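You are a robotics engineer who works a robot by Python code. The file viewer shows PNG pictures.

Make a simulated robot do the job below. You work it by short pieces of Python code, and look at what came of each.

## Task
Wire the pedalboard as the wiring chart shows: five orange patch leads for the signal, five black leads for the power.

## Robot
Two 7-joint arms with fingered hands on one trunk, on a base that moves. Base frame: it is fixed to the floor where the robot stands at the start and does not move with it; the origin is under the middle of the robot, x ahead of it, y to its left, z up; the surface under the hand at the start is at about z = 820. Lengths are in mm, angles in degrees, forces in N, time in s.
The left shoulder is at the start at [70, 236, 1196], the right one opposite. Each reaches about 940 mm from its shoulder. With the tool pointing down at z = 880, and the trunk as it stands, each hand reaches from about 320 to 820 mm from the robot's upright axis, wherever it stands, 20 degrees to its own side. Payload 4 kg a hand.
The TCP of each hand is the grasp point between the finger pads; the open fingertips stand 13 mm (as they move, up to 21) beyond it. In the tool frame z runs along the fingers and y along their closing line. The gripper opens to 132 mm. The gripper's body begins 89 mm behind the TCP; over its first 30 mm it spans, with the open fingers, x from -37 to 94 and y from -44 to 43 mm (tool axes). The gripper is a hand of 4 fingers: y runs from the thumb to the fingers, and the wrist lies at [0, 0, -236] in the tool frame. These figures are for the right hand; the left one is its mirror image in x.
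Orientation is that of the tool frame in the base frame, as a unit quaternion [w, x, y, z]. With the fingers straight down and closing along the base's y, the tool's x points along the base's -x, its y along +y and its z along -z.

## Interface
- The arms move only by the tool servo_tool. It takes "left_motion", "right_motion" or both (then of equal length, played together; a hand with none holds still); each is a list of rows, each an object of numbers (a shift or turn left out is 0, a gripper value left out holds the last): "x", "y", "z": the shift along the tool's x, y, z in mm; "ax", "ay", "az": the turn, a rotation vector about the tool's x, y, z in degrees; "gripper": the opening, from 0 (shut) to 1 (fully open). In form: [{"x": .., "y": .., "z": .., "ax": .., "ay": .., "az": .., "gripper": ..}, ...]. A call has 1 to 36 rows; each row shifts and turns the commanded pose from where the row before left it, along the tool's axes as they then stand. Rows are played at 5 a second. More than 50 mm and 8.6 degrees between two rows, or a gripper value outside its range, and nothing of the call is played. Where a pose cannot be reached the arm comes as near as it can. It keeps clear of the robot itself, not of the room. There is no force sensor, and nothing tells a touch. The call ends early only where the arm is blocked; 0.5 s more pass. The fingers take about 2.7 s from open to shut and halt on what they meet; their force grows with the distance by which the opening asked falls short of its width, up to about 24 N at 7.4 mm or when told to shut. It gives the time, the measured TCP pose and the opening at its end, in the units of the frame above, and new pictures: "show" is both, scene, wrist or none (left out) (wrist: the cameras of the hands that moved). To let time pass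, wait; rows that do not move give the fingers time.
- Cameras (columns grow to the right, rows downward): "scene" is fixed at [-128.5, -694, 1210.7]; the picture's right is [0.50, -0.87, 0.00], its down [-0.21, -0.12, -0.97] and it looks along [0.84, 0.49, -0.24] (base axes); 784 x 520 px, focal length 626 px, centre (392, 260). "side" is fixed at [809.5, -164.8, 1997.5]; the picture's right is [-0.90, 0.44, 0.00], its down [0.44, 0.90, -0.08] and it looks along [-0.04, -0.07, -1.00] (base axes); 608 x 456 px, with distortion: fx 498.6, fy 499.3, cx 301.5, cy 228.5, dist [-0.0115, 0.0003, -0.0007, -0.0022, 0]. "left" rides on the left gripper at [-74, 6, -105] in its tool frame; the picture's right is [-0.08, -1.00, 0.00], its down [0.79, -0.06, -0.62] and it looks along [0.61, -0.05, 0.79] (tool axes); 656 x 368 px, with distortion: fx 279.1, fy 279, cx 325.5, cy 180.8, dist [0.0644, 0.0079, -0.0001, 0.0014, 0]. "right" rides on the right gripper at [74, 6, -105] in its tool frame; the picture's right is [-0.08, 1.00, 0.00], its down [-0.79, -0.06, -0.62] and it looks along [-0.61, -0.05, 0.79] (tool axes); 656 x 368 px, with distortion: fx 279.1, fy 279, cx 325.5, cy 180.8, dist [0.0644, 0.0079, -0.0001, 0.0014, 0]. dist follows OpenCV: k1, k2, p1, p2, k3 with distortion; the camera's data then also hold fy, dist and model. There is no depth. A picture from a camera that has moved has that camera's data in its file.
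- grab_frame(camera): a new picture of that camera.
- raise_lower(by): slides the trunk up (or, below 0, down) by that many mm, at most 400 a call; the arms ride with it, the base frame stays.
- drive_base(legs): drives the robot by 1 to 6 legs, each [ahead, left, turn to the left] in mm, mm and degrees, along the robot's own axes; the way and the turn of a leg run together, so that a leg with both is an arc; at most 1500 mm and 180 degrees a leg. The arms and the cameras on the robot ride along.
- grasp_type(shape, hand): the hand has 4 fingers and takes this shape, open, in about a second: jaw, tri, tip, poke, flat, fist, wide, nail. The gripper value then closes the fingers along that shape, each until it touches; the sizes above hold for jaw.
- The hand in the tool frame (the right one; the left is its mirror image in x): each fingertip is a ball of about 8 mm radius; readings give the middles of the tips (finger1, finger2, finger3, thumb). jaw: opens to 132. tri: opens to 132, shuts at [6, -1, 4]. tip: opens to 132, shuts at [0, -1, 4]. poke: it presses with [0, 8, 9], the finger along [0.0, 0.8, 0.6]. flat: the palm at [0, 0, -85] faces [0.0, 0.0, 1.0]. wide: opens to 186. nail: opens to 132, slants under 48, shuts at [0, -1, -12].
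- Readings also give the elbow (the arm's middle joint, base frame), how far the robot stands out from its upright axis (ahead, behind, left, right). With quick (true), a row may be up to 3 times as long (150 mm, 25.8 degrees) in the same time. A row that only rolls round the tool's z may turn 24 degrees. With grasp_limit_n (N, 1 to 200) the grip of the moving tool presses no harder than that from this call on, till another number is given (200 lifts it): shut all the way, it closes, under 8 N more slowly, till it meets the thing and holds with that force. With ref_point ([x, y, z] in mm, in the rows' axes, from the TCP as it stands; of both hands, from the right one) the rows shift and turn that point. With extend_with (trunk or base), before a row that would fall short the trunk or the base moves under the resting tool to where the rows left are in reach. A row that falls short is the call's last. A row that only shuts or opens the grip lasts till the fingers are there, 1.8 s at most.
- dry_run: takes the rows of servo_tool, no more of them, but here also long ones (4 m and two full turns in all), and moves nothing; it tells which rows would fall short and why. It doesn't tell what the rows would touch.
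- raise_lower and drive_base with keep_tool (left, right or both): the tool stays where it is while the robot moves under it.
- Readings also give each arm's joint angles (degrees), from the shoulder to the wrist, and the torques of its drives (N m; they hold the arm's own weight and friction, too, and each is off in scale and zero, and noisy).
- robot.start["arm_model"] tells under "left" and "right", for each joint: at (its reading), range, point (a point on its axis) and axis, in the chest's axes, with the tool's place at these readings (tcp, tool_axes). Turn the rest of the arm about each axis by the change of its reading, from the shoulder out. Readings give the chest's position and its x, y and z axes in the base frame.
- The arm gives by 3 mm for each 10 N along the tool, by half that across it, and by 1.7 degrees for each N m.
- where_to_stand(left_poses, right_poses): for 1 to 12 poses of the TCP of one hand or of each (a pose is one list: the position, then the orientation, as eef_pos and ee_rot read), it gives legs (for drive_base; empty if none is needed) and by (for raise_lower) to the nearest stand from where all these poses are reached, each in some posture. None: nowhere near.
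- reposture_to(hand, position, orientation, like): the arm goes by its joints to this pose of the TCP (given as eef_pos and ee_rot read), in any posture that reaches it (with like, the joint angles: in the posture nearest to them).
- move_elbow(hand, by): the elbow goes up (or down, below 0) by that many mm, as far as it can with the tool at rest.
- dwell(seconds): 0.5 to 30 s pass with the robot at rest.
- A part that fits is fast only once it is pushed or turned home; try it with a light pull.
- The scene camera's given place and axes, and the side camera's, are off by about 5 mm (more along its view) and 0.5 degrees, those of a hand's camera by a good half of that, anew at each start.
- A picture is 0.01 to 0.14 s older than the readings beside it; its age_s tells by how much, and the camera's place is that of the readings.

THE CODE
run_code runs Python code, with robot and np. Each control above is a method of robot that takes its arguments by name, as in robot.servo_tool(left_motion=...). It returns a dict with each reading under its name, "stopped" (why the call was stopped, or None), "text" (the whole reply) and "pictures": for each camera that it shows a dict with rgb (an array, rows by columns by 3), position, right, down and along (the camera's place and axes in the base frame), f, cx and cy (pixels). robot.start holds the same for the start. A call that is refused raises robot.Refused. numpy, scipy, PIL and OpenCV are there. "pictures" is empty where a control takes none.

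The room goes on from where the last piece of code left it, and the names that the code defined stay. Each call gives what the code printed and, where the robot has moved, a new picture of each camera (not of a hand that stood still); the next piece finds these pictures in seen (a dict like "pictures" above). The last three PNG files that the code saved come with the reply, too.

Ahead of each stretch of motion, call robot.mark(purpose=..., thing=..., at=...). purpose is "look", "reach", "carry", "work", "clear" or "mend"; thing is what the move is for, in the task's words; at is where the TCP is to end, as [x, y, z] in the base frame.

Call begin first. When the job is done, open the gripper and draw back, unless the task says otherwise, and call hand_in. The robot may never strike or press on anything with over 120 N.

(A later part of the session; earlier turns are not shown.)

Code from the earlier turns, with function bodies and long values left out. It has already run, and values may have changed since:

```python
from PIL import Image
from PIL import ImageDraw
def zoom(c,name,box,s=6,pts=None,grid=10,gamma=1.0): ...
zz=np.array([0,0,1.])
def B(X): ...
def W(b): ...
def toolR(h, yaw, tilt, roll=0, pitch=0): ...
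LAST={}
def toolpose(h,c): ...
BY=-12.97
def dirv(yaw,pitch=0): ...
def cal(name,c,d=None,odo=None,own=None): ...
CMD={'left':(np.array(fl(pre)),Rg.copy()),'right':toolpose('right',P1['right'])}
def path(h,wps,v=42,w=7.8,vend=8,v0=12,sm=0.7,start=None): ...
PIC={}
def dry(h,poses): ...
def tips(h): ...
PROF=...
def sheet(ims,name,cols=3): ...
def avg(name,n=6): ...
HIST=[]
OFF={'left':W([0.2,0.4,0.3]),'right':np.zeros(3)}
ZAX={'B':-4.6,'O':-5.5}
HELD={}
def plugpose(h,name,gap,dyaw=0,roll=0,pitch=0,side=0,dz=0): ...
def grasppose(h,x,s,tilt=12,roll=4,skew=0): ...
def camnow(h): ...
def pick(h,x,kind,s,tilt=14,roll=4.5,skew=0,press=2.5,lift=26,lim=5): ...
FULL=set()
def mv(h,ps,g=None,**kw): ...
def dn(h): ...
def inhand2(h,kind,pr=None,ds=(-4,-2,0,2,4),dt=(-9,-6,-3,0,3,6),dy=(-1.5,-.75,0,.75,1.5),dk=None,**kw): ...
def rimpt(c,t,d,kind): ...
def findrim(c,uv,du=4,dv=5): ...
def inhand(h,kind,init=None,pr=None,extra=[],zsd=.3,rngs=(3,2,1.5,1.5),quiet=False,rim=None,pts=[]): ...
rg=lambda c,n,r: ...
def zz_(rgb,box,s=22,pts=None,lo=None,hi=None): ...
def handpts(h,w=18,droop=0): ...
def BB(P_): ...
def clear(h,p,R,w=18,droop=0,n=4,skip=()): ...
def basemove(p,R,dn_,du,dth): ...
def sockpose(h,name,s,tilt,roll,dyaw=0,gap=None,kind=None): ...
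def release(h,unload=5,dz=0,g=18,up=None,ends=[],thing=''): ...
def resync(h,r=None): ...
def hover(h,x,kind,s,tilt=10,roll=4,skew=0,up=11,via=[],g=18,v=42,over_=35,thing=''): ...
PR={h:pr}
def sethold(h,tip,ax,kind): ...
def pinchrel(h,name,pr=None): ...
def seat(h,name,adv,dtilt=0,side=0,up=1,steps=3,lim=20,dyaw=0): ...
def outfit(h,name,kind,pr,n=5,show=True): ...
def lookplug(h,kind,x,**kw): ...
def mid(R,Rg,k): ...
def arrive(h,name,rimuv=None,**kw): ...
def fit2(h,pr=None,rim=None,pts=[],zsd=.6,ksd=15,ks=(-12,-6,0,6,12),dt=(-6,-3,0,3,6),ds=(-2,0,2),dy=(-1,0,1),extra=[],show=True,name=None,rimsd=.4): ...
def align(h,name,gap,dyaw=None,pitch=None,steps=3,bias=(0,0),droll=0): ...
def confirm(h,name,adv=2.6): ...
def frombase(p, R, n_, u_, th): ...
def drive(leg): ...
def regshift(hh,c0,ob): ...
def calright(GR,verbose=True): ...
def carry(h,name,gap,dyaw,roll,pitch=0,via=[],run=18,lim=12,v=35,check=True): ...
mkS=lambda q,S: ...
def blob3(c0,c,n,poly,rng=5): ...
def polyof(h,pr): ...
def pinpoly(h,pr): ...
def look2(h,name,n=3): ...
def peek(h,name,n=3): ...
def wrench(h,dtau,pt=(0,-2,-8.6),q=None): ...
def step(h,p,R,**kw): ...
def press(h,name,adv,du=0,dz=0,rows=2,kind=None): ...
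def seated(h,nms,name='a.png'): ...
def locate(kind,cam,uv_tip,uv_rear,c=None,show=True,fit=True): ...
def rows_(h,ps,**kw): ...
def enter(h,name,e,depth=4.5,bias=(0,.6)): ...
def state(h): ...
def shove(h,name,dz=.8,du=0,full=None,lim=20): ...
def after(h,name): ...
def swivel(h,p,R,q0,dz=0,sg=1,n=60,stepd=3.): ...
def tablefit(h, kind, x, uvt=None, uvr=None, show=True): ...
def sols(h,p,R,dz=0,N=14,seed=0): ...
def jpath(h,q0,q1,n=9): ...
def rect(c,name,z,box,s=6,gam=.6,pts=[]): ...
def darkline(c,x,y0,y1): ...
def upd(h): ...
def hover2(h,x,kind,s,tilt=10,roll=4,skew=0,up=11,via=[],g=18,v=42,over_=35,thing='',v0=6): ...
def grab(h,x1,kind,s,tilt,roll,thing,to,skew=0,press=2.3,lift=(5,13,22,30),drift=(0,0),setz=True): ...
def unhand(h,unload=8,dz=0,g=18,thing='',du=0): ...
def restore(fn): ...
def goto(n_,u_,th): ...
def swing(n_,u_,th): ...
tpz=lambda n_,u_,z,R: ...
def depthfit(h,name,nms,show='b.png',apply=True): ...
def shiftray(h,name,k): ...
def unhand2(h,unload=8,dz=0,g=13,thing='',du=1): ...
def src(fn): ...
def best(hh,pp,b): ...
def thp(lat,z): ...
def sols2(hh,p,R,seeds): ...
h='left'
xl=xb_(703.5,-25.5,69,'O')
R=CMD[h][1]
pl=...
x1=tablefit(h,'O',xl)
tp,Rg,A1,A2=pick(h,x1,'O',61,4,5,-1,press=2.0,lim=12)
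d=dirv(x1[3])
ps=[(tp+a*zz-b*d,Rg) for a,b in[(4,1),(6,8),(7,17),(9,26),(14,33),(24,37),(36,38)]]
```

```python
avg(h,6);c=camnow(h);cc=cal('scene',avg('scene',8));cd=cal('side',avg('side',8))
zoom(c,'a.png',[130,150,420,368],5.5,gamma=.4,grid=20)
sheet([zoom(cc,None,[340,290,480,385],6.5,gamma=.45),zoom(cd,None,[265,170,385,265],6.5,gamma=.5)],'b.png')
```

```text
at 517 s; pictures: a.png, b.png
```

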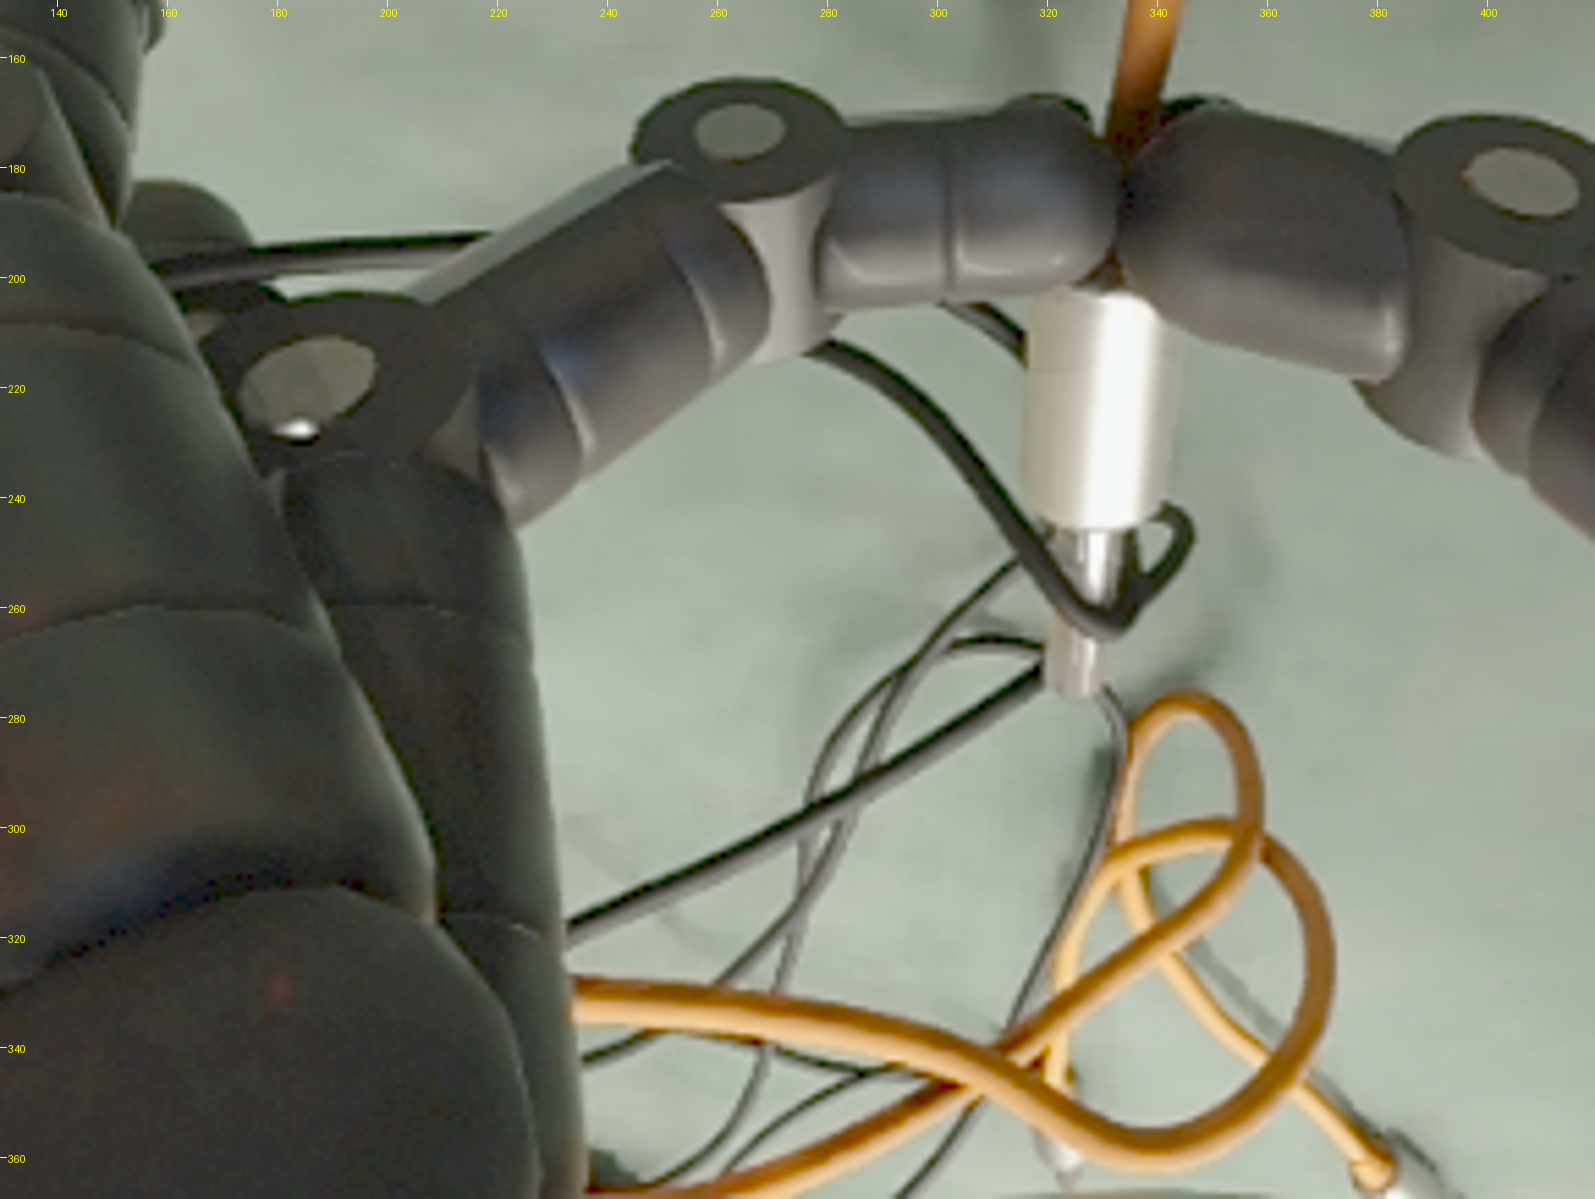

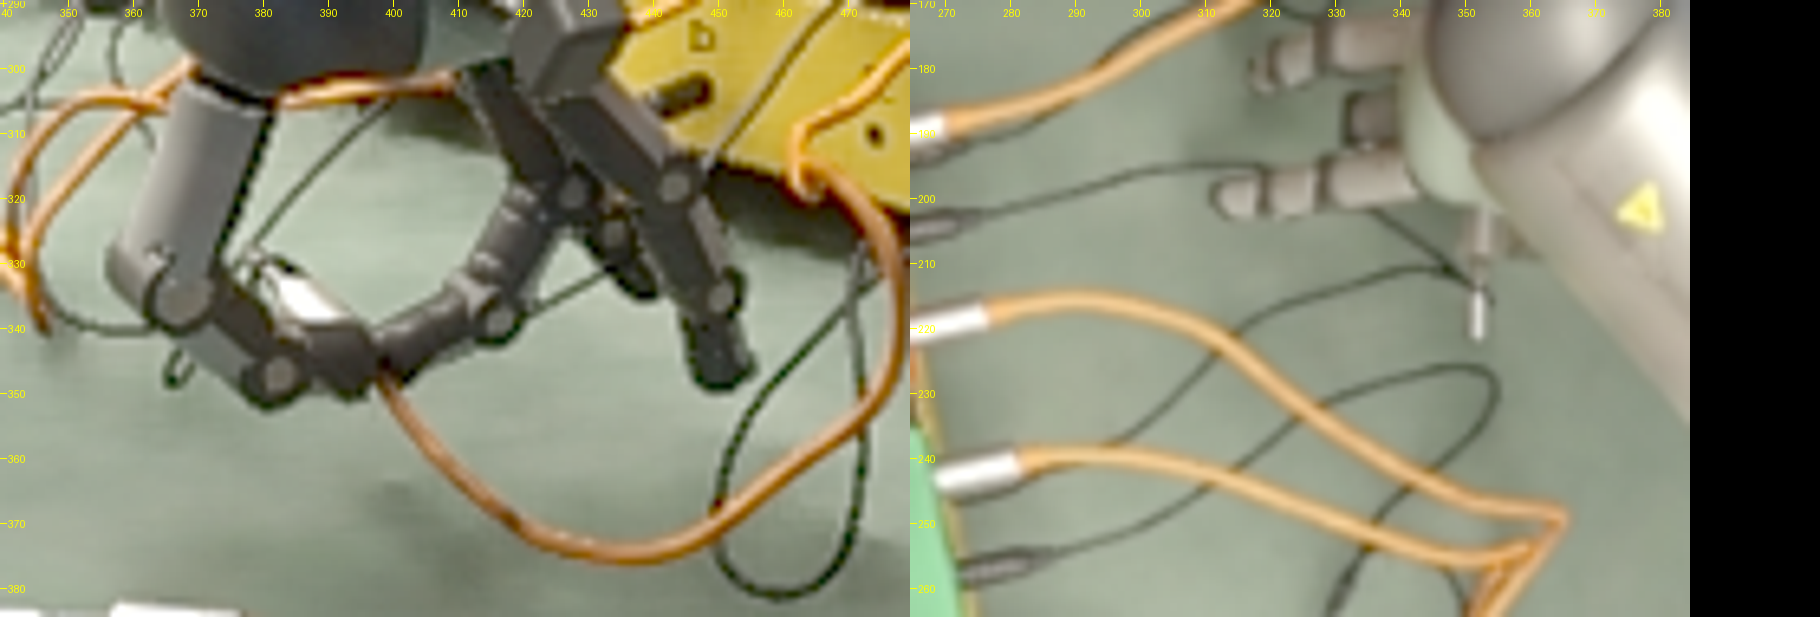

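```python
name='CHORUS_IN';sethold(h,[64,0,-12],[-2.3,-8.4],'O');PR[h]=(CMD[h][0]+OFF[h],CMD[h][1])
x=fit2(h,rim=(332,203.5),ks=(-3,0,3),dt=(-4,-2,0,2,4),ds=(-2,0,2),dy=(-1,0,1),zsd=.4,ksd=5,rimsd=.7,show=False)
tt,dd,_=HELD[h];hk=tt-14*dd;print('hook',B(PR[h][0]+PR[h][1]@hk).round())
def hp(n_,u_,z_,yaw,roll,tilt):
    R=toolR(h,BY+yaw,tilt,roll);return (W(np.array([n_,u_,z_]))-R@hk-OFF[h],R)
ps=path(h,[hp(692,-64,872,62,20,3),hp(688,-60,876,28,24,-3),hp(674,-60,888,4,24,-8),hp(645,-57,912,0,24,-9)],v=14,w=6,vend=5,v0=5)
r=dry(h,ps)
if 'every row' in r['text']:
    robot.mark(purpose='mend',thing='black power lead caught on the orange plug',at=ps[-1][0].tolist())
    r=mv(h,ps)
    zoom(camnow(h),'a.png',[130,150,420,368],4.5,gamma=.4,grid=20)
```

```text
fit tip [691.  -59.5 870.6] yaw 71.5 pitch 8.1 [] sd [0.3 0.4 0.4 0.3 0.4] [(120, 0.33)]
 in hand: tip [ 64.3  -3.  -13.2] s 64.4 axis [-2.1 -8.5] tilt -4.2 skew -0.8 priors [-0.2 -0.  -0.2 -0.1]
hook [687. -73. 869.]
dry 18 every row is in reach
left fingertips at the last pose, as now bent (base frame): [[526.0, -253.0, 941.0], [565.0, -192.0, 921.0], [569.0, -273.0, 940.0], [569.0, -176.0, 916.0]]
left rows 18 B [593.1 -56.8 909. ] err [-0.28  4.48  2.43] [-0.24 -0.02  0.25] w 0.3 tips [0.1, 6.2, -10.0] [-0.3, -10.9, -12.6] q [  76.   10. -112.  102.  -46.   -6.   75.] t 520.4
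at 520 s; pictures: scene, left, side, a.png
```

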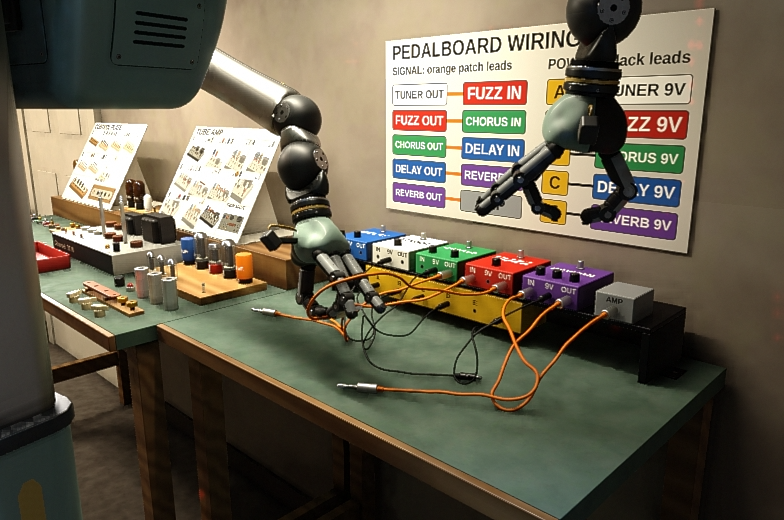

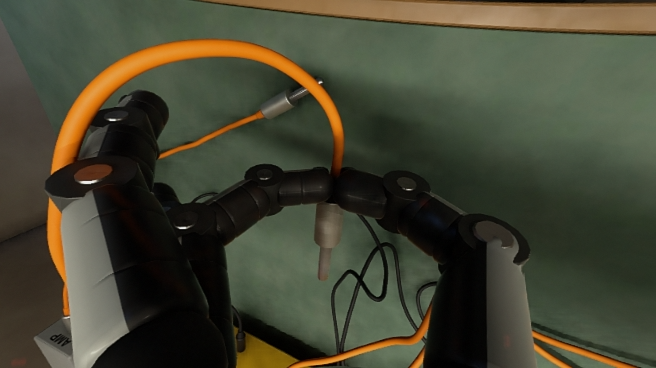

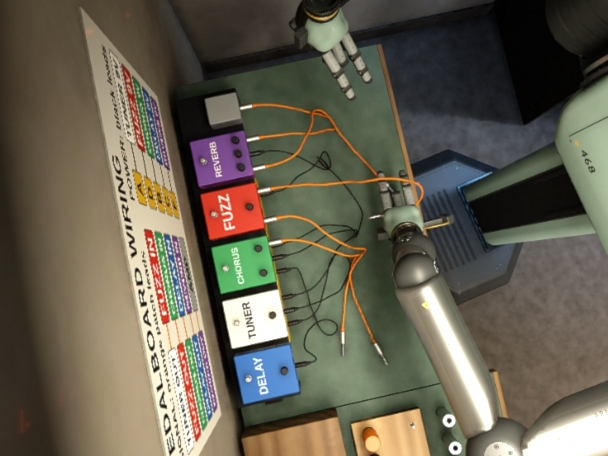

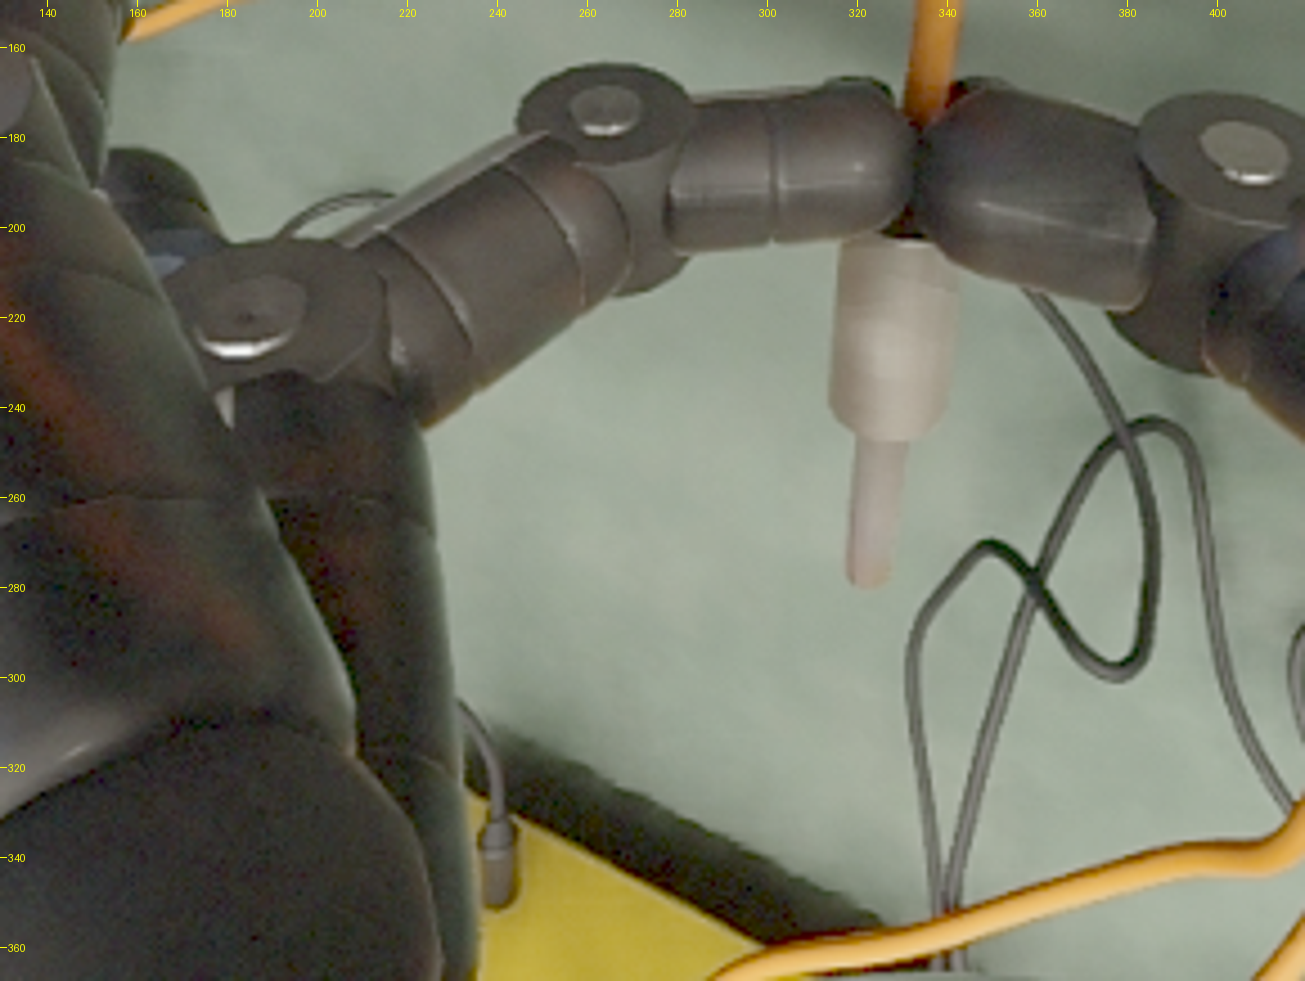

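```python
FULL.discard('FUZZ_9V')
cc=cal('scene',avg('scene',8));cd=cal('side',avg('side',8));avg('right',6);cr=camnow('right')
zoom(cc,'a.png',[290,240,590,420],5.2,gamma=.55,grid=20)
sheet([rect(cd,None,826,(600,900,-340,60),s=2.4),zoom(cr,None,[350,40,560,230],4,gamma=.5,grid=20)],'b.png')
rect(cd,'c.png',922,(830,910,-390,270),s=2.6)
print(tips('left'))
```

```text
[[-23.   76.7   2.9]
 [  0.1   6.2 -10. ]
 [ 23.5  85.    1.9]
 [ -0.3 -10.9 -12.6]]
at 520 s; pictures: a.png, b.png, c.png
```

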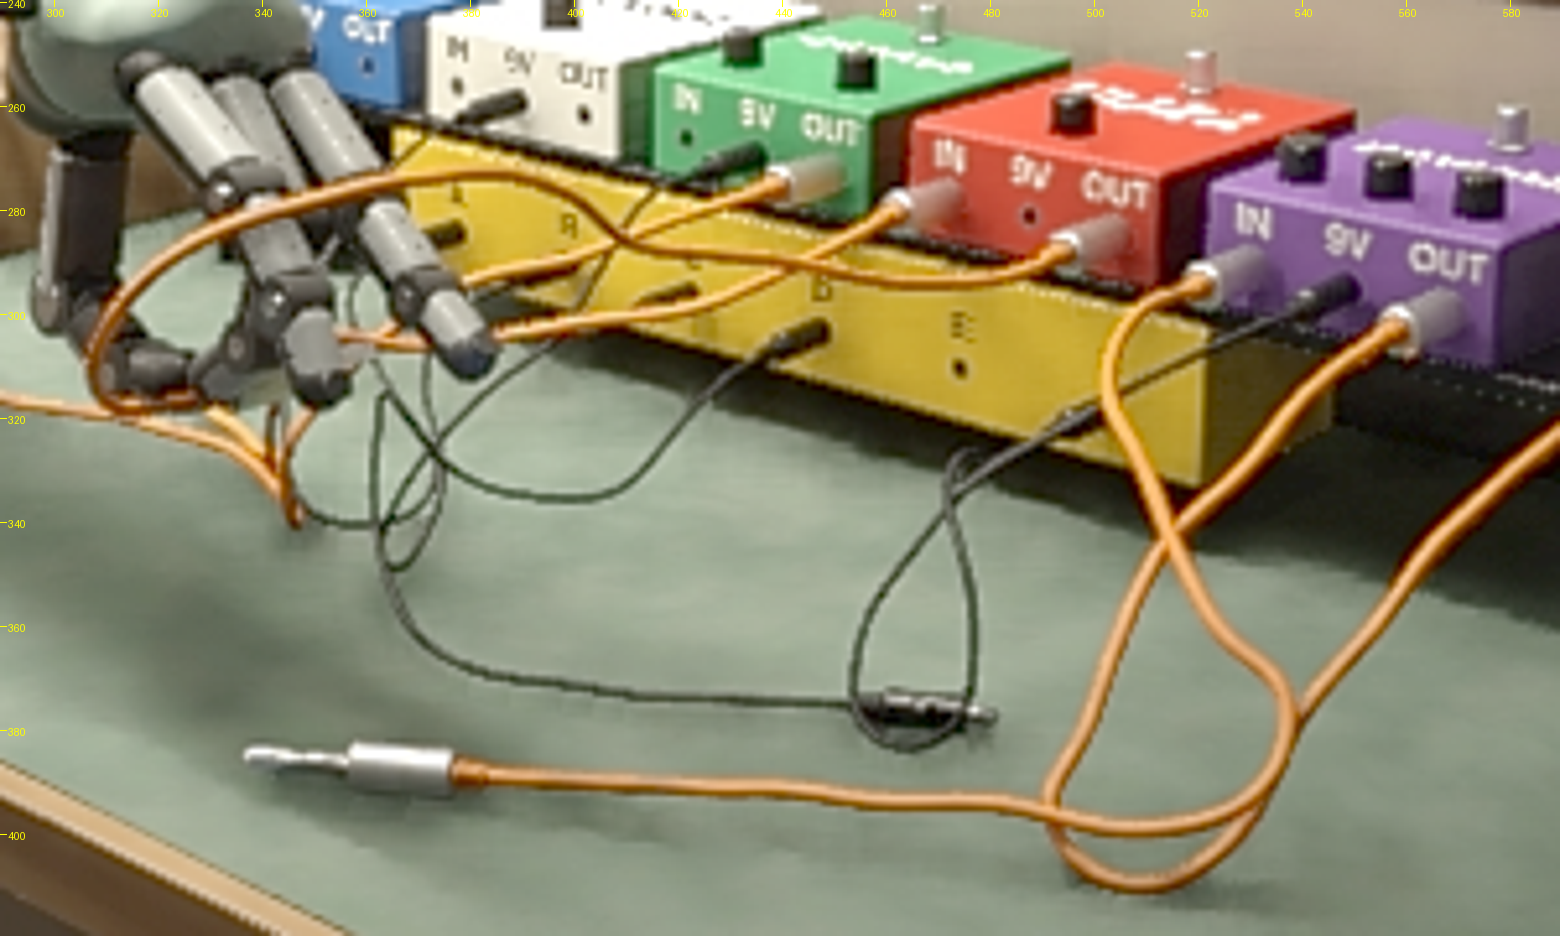

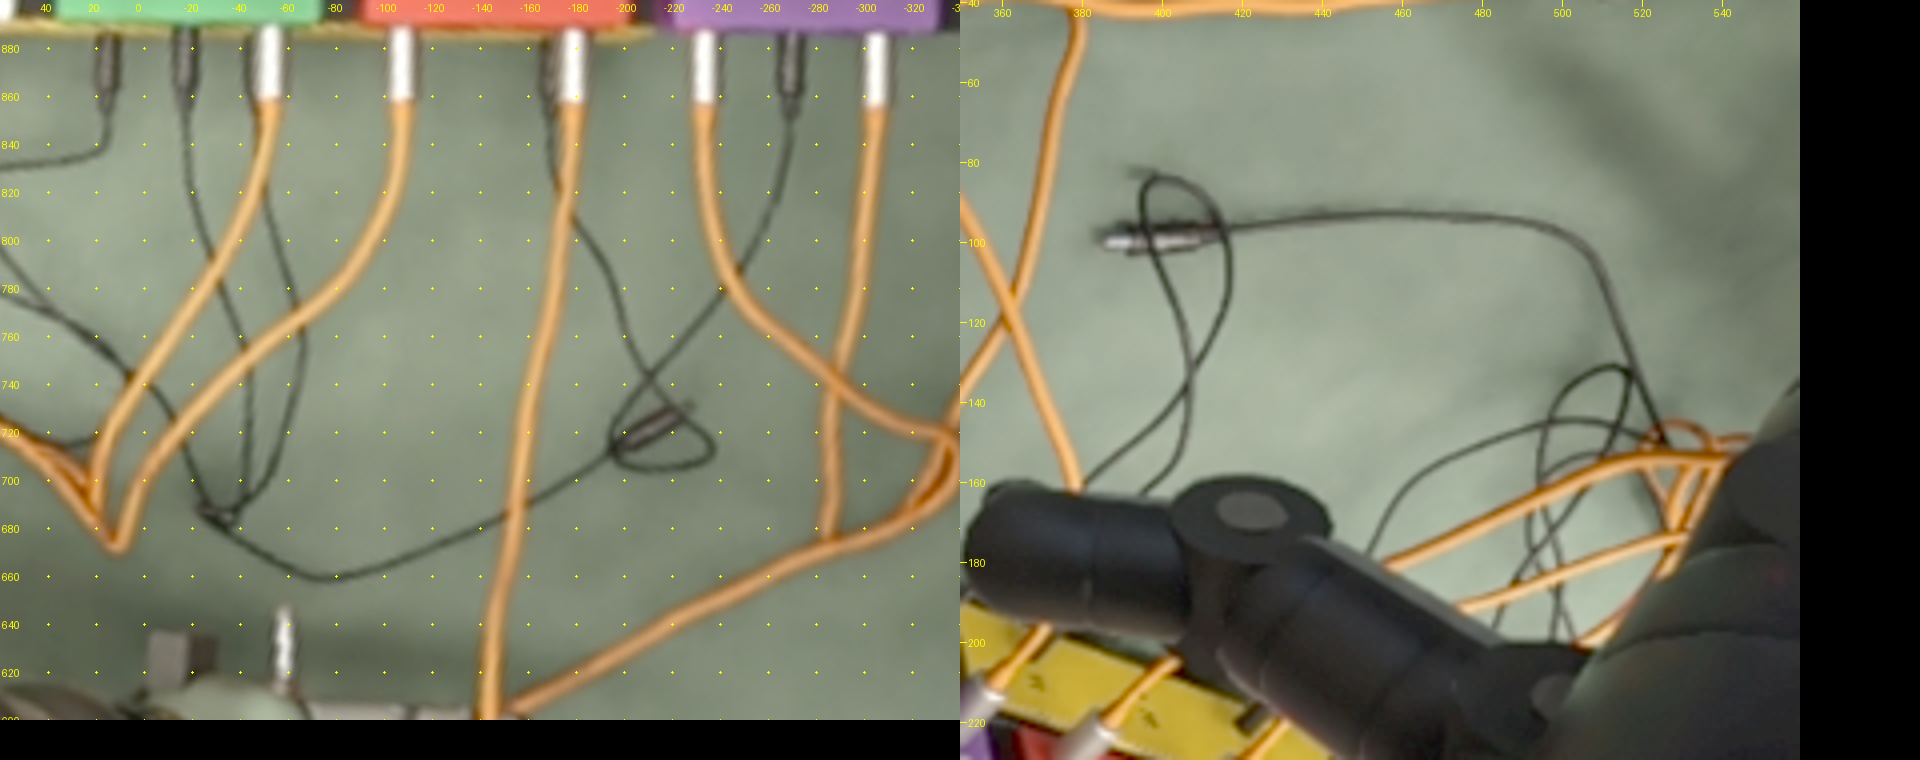

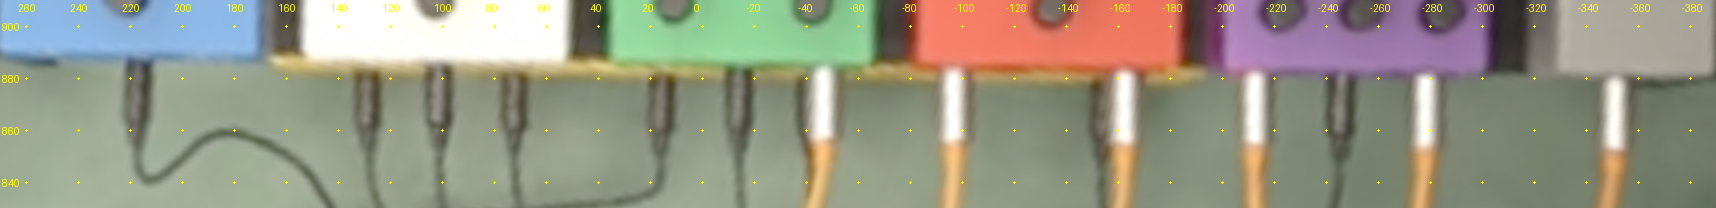

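```python
print(len(HIST))
ims=[]
for i,(hh,pc,cm) in enumerate(HIST):
    a=pc['rgb'];a=a if hh=='right' else a[:,::-1]
    im=Image.fromarray((255*(a/255.)**.5).astype(np.uint8)).crop((270,60,656,260)).resize((193,100));ImageDraw.Draw(im).text((2,2),'%d %s z%d'%(i,hh[0],cm[0][2]),fill=(255,255,0));ims.append(im)
sheet(ims[:100],'a.png',10)
if len(ims)>100: sheet(ims[100:],'b.png',10)
print(PROF['B'],ZAX)
```

```text
127
Traceback (most recent call last):
  File "code299", line 3, in <module>
    for i,(hh,pc,cm) in enumerate(HIST):
          ^^^^^^^^^^
ValueError: too many values to unpack (expected 3)
at 520 s; pictures: none, as the robot has not moved
```

```python
ims=[]
for i,en in enumerate(HIST):
    hh,pc=en[0],en[1]
    try: a=pc['rgb']
    except Exception: print(i,[type(k) for k in en]);continue
    a=a if hh=='right' else a[:,::-1]
    im=Image.fromarray((255*(a/255.)**.5).astype(np.uint8)).crop((270,60,656,260)).resize((193,100));ImageDraw.Draw(im).text((2,2),'%d %s'%(i,hh[0]),fill=(255,255,0));ims.append(im)
sheet(ims[:70],'a.png',8)
if len(ims)>70: sheet(ims[70:],'b.png',8)
print(PROF['B'],ZAX)
```

```text
Traceback (most recent call last):
  File "code300", line 3, in <module>
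    hh,pc=en[0],en[1]
          ~~^^^
KeyError: 0
at 520 s; pictures: none, as the robot has not moved
```

```python
ims=[]
for i,en in enumerate(HIST):
    if not isinstance(en,tuple) or len(en)<2 or not isinstance(en[1],dict) or 'rgb' not in en[1]: continue
    hh,pc=en[0],en[1];a=pc['rgb'];a=a if hh=='right' else a[:,::-1]
    im=Image.fromarray((255*(a/255.)**.5).astype(np.uint8)).crop((270,60,656,260)).resize((193,100));ImageDraw.Draw(im).text((2,2),'%d %s'%(i,hh[0]),fill=(255,255,0));ims.append(im)
sheet(ims[:64],'a.png',8)
if len(ims)>64: sheet(ims[64:],'b.png',8)
print(len(ims),PROF['B'],ZAX)
```

```text
126 [(0, 1.0), (0.5, 1.8), (1.2, 2.35), (2.2, 2.6), (9, 2.6), (9, 4.7), (9.6, 5.2), (31.9, 5.2), (32.5, 4.7), (32.5, 3.9), (41.5, 2.6)] {'B': -6.8, 'O': -8.4}
at 520 s; pictures: a.png, b.png
```

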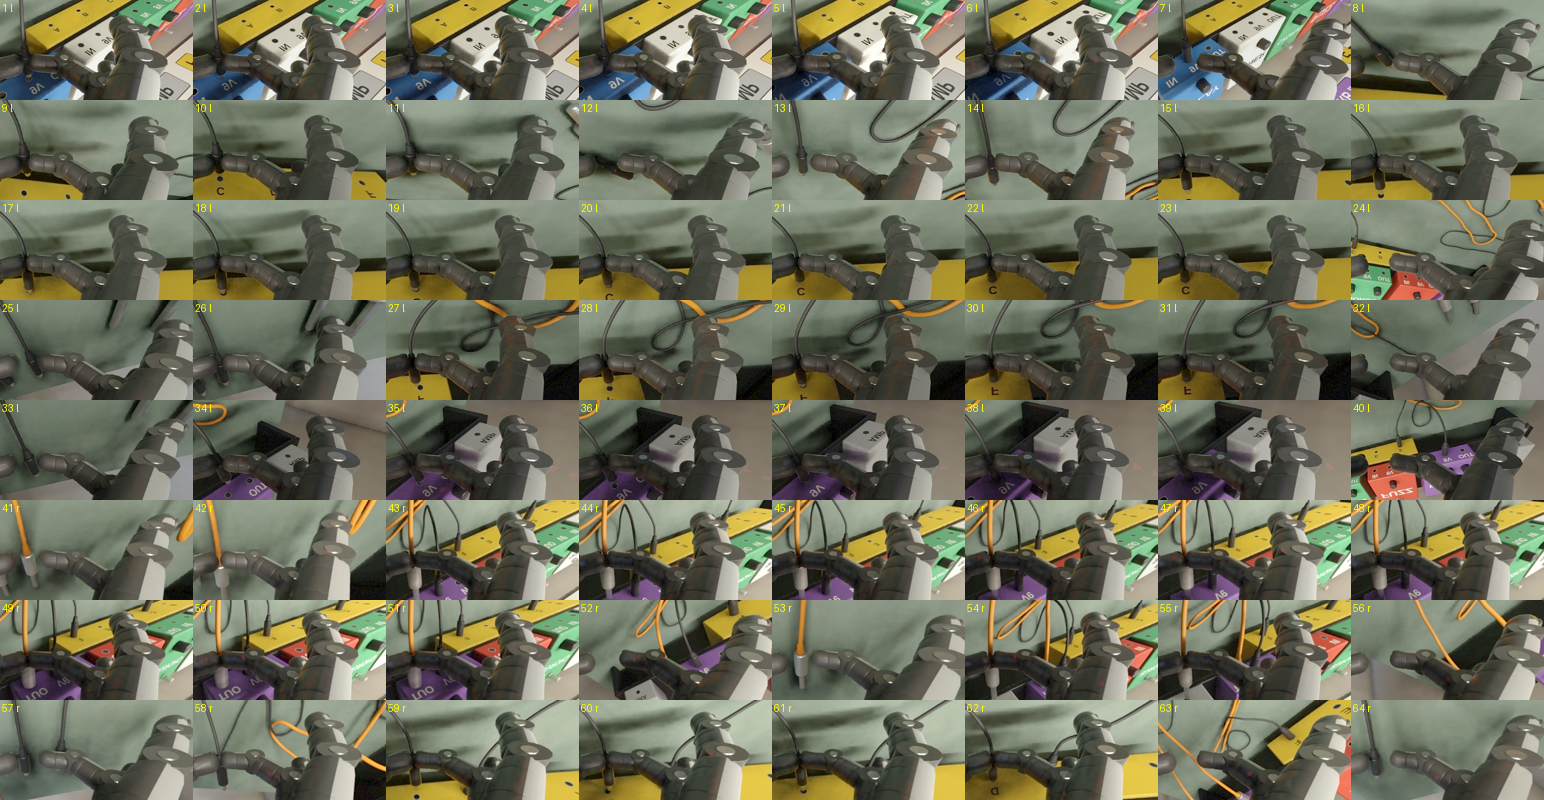

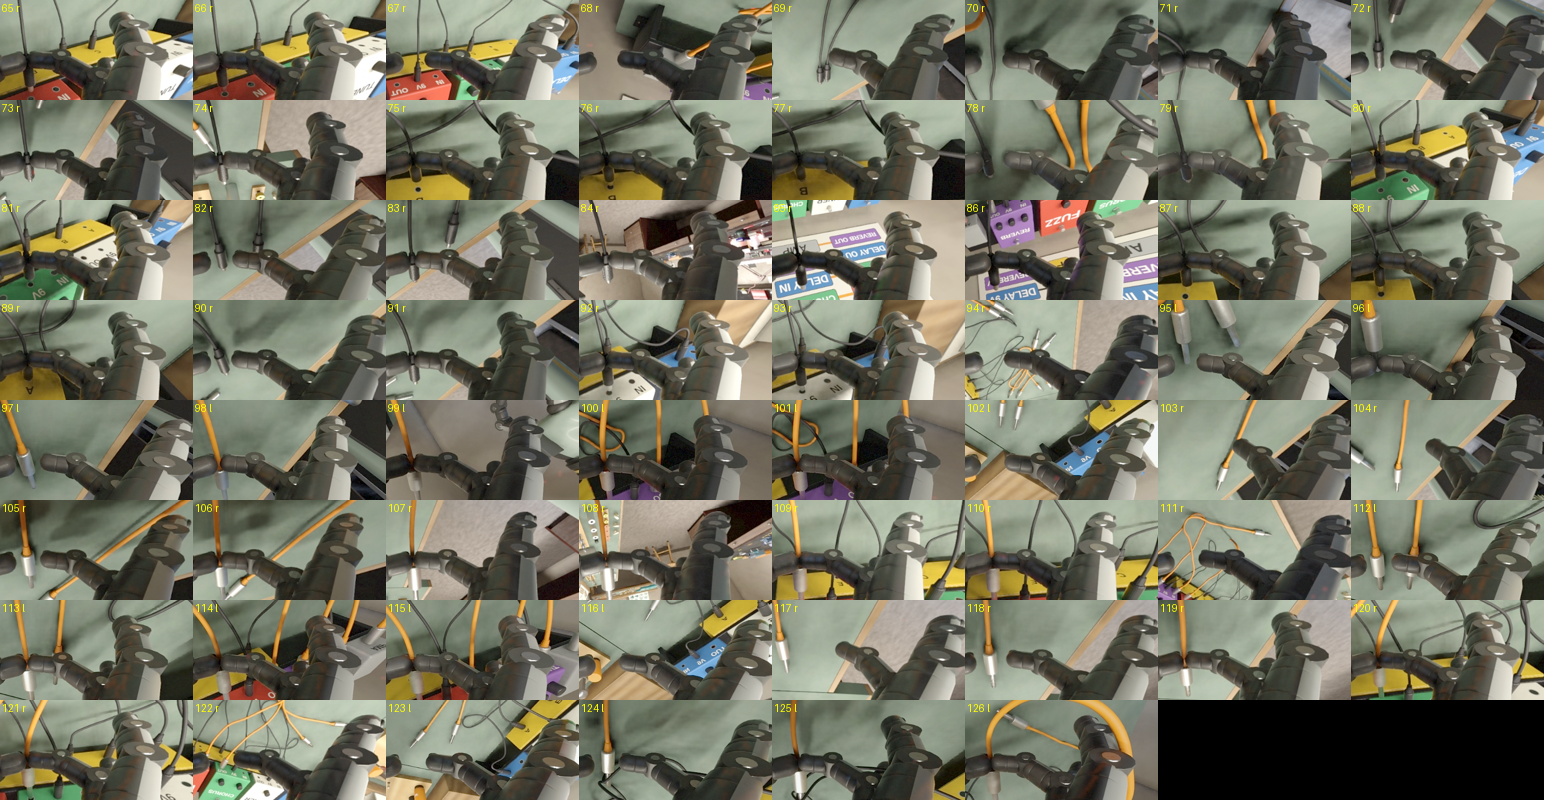

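```python
name='CHORUS_IN';sethold(h,[64,0,-15],[-2.1,-8.5],'O');OFF[h]=np.array([0,0,2.])+W([0,2.5,0])
tp,Rg=plugpose(h,name,14,-1.5,24,1)
robot.mark(purpose='carry',thing='orange patch lead to CHORUS IN',at=tp.tolist())
r=carry(h,name,14,-1.5,24,1,via=[(650,-5,960,.4),(742,14,952,.9)],v=30)
if r: pr,x=arrive(h,name)
```

```text
clearance at home [(('pedals', 'idleF'), 5.1), (('TUNER_9V', 'thumb'), 7.8), (('knobs', 'palm'), 9.6), (('CHORUS_9V', 'finger'), 10.0)]
left rows 12 B [804.   16.1 915.7] err [-1.88  3.35  3.85] [-0.13  0.02 -0.09] w 0.3 tips [0.1, 6.2, -10.0] [-0.3, -10.9, -12.6] q [  81.    5. -114.   65.  -48.   21.   53.] t 523.2
 reg d [-2.05  1.59  0.92] [ 0.14  0.02 -0.05] res [('TUNER_OUT', 0.2), ('CHORUS_IN', 0.2), ('E', 0.2)]
 rim [330.  203.1] [328.  203.3] 35
 gap,side,up [16.07  1.49  0.9 ] yaw -1.6 pitch 1.0
at 523 s; pictures: scene, left, side, a.png
```

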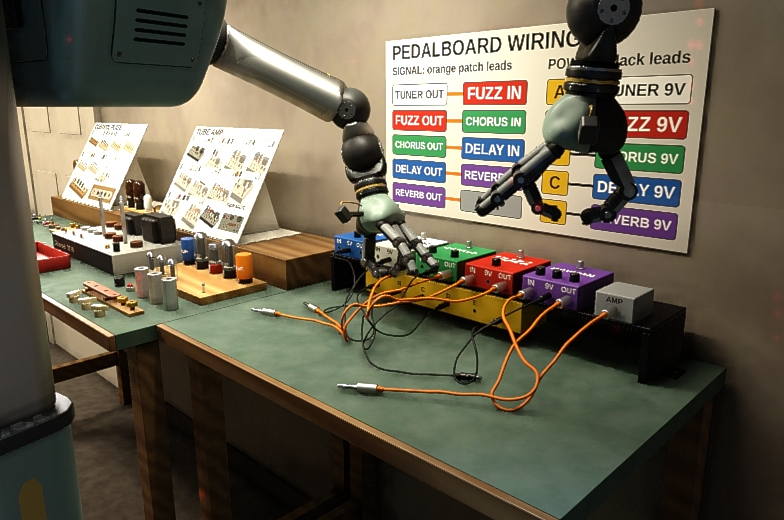

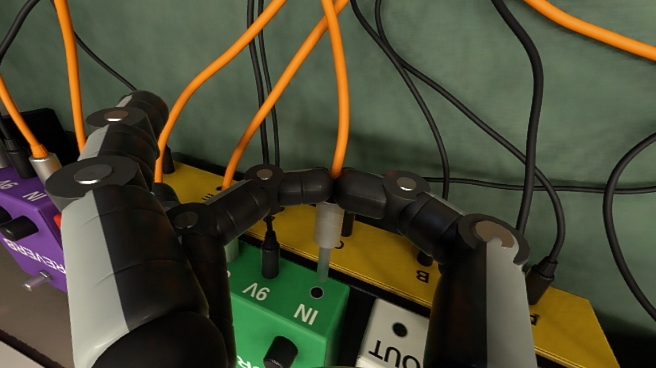

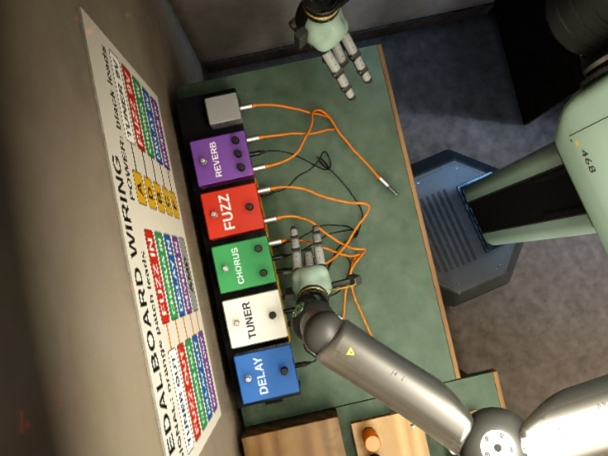

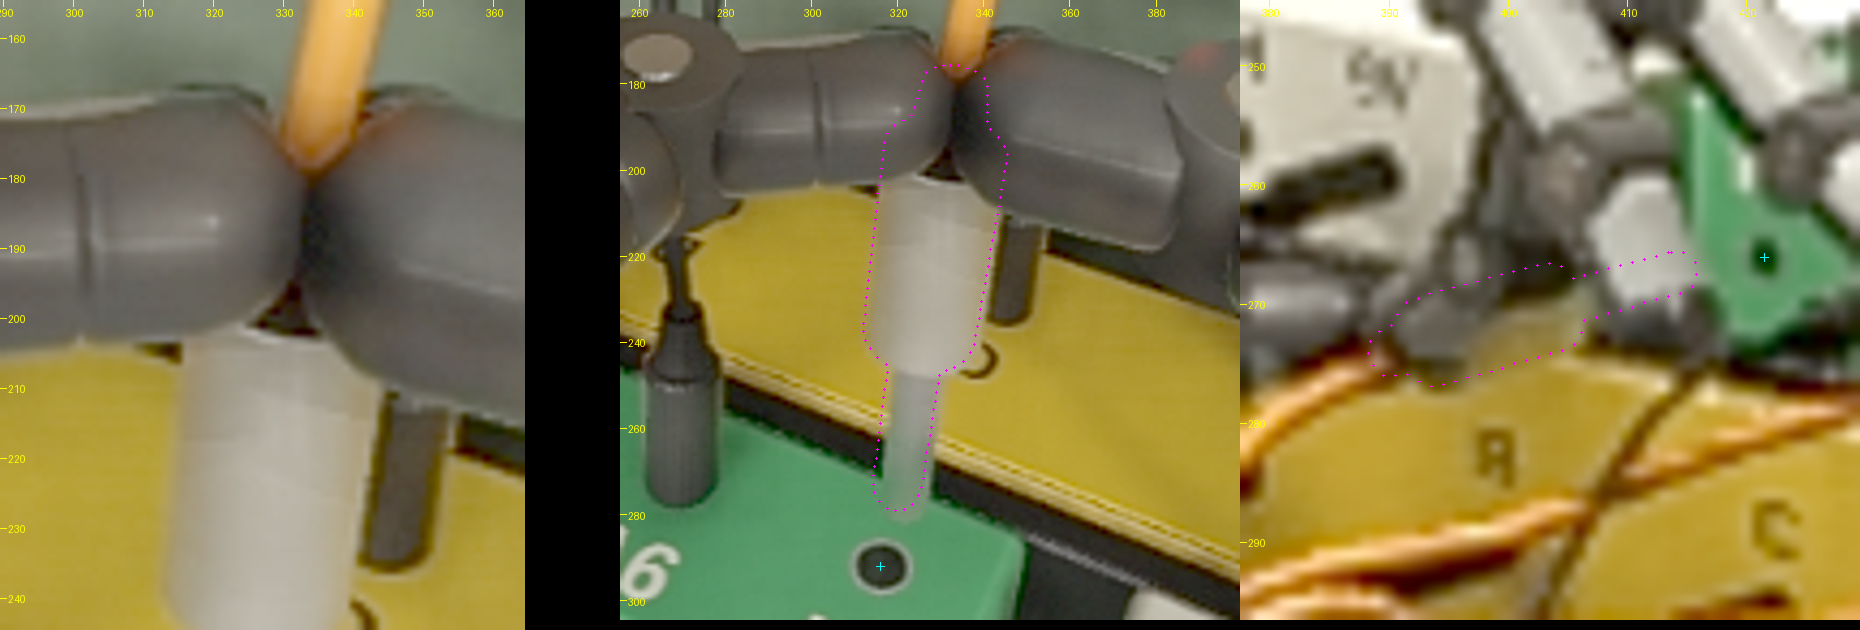

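```python
x=fit2(h,rim=(331,203.3),ks=(-3,0,3),dt=(-4,-2,0,2,4),ds=(-2,0,2),dy=(-1,0,1),zsd=.4,name=name,ksd=5,rimsd=.7)
k=depthfit(h,name,['CHORUS_9V','C','A','REVERB_IN'],apply=False)
ps,cl=align(h,name,3.5,-1,0,3,(0,.3))
```

```text
fit tip [869.   21.2 924. ] yaw -1.0 pitch 2.2 [] sd [0.4 0.3 0.4 0.2 0.4] [(148, 0.16)]
 in hand: tip [ 63.8  -0.9 -16.8] s 64.4 axis [-2.2 -8.5] tilt -7.4 skew 1.1 priors [-0.2 -0.1  0.2 -0.3]
 gap,side,up [16.09  3.07  2.19] yaw -0.2 pitch 2.2
 best k each {'CHORUS_9V': np.float64(-4.0), 'C': np.float64(-2.0), 'A': np.float64(-0.5), 'REVERB_IN': np.float64(-2.0)} sum -2.0
 clearance at home [(('pedals', 'idleF'), 3.7), (('CHORUS_OUT', 'idleF'), 7.8), (('knobs', 'idleF'), 8.8), (('TUNER_9V', 'thumb'), 8.8)]
at 523 s; pictures: a.png, b.png
```

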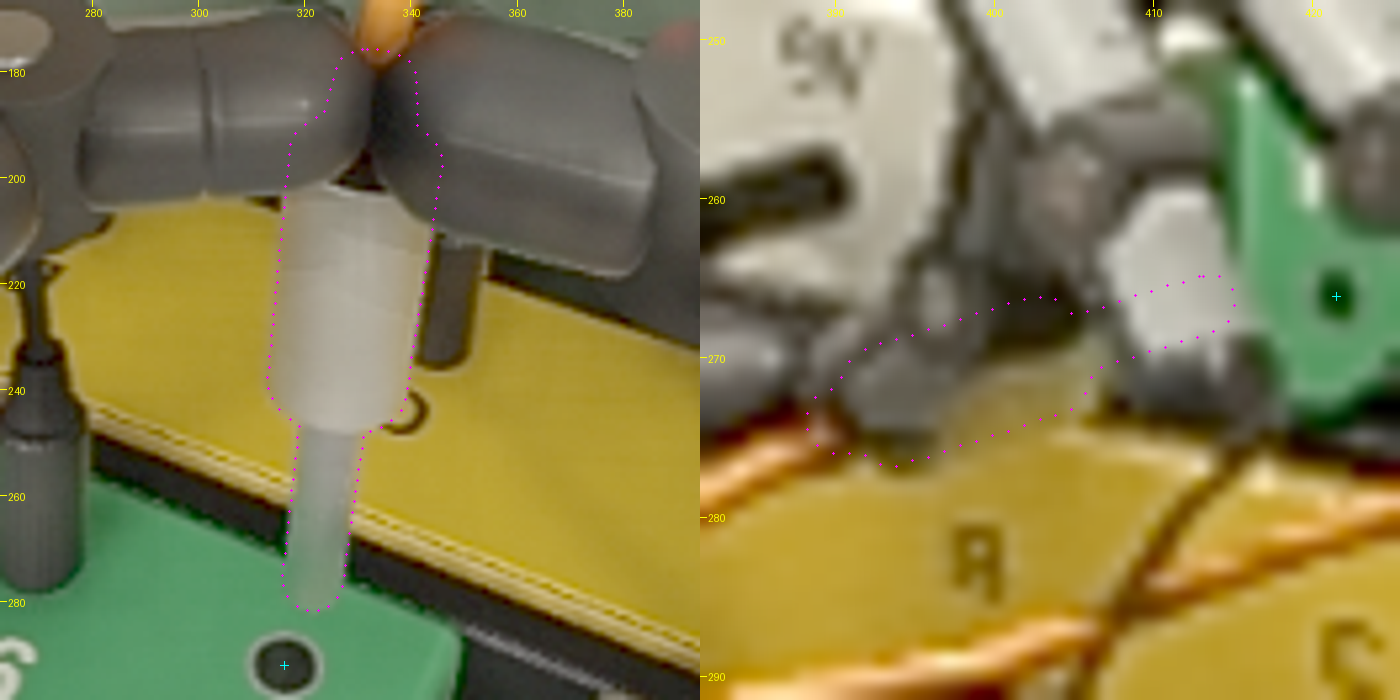

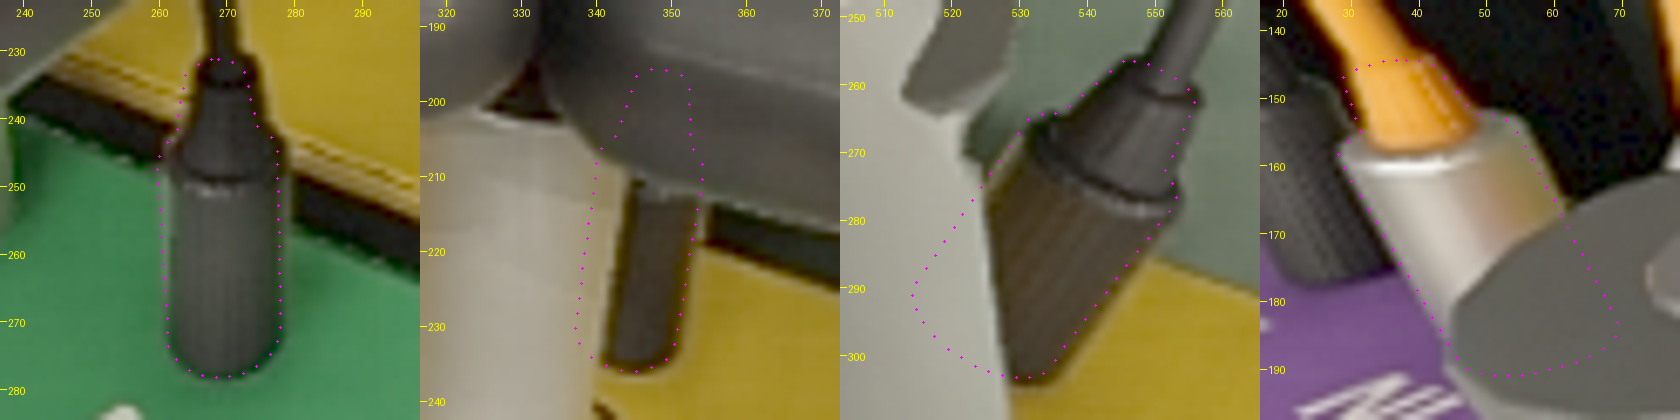

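```python
shiftray(h,name,-.7)
ps,cl=align(h,name,3.5,-1,-.5,3,(0,.3))
robot.mark(purpose='carry',thing='orange patch lead to CHORUS IN',at=ps[-1][0].tolist())
r=mv(h,ps);pr,x,e=peek(h,name)
```

```text
gap,side,up [16.65  3.22  2.58]
 clearance at home [(('pedals', 'idleF'), 3.6), (('CHORUS_OUT', 'idleF'), 8.1), (('knobs', 'idleF'), 8.5), (('TUNER_9V', 'thumb'), 9.1)]
left rows 3 B [817.4  13.3 916.2] err [-1.15  2.98  3.64] [ 0.07 -0.12  0.26] w 0.3 tips [0.1, 6.2, -10.0] [-0.3, -10.9, -12.6] q [  81.    0. -116.   55.  -50.   28.   51.] t 524.2
 reg d [ 2.46  0.44 -0.61] [0.13 0.   0.01] res [('TUNER_OUT', 0.1), ('E', 0.1)]
 target (array([0.9, 0. ]), 0.07630224312319249, 13, 0.9)
 reg d [1.62 0.11 0.21] [ 0.12 -0.05  0.14] res [('TUNER_OUT', 0.1), ('E', 1.1), ('CHORUS_IN', 0.1), ('CHORUS_IN', 0.1), ('CHORUS_IN', 0.1)]
 gap,side,up [1.9  0.36 0.59] yaw -0.8 pitch -0.4 pinch [66.3  1.3  1.1] [24.53, -2.34, 8.84, 0.37, 0.44, -0.04, -0.16]
at 524 s; pictures: scene, left, side, a.png
```

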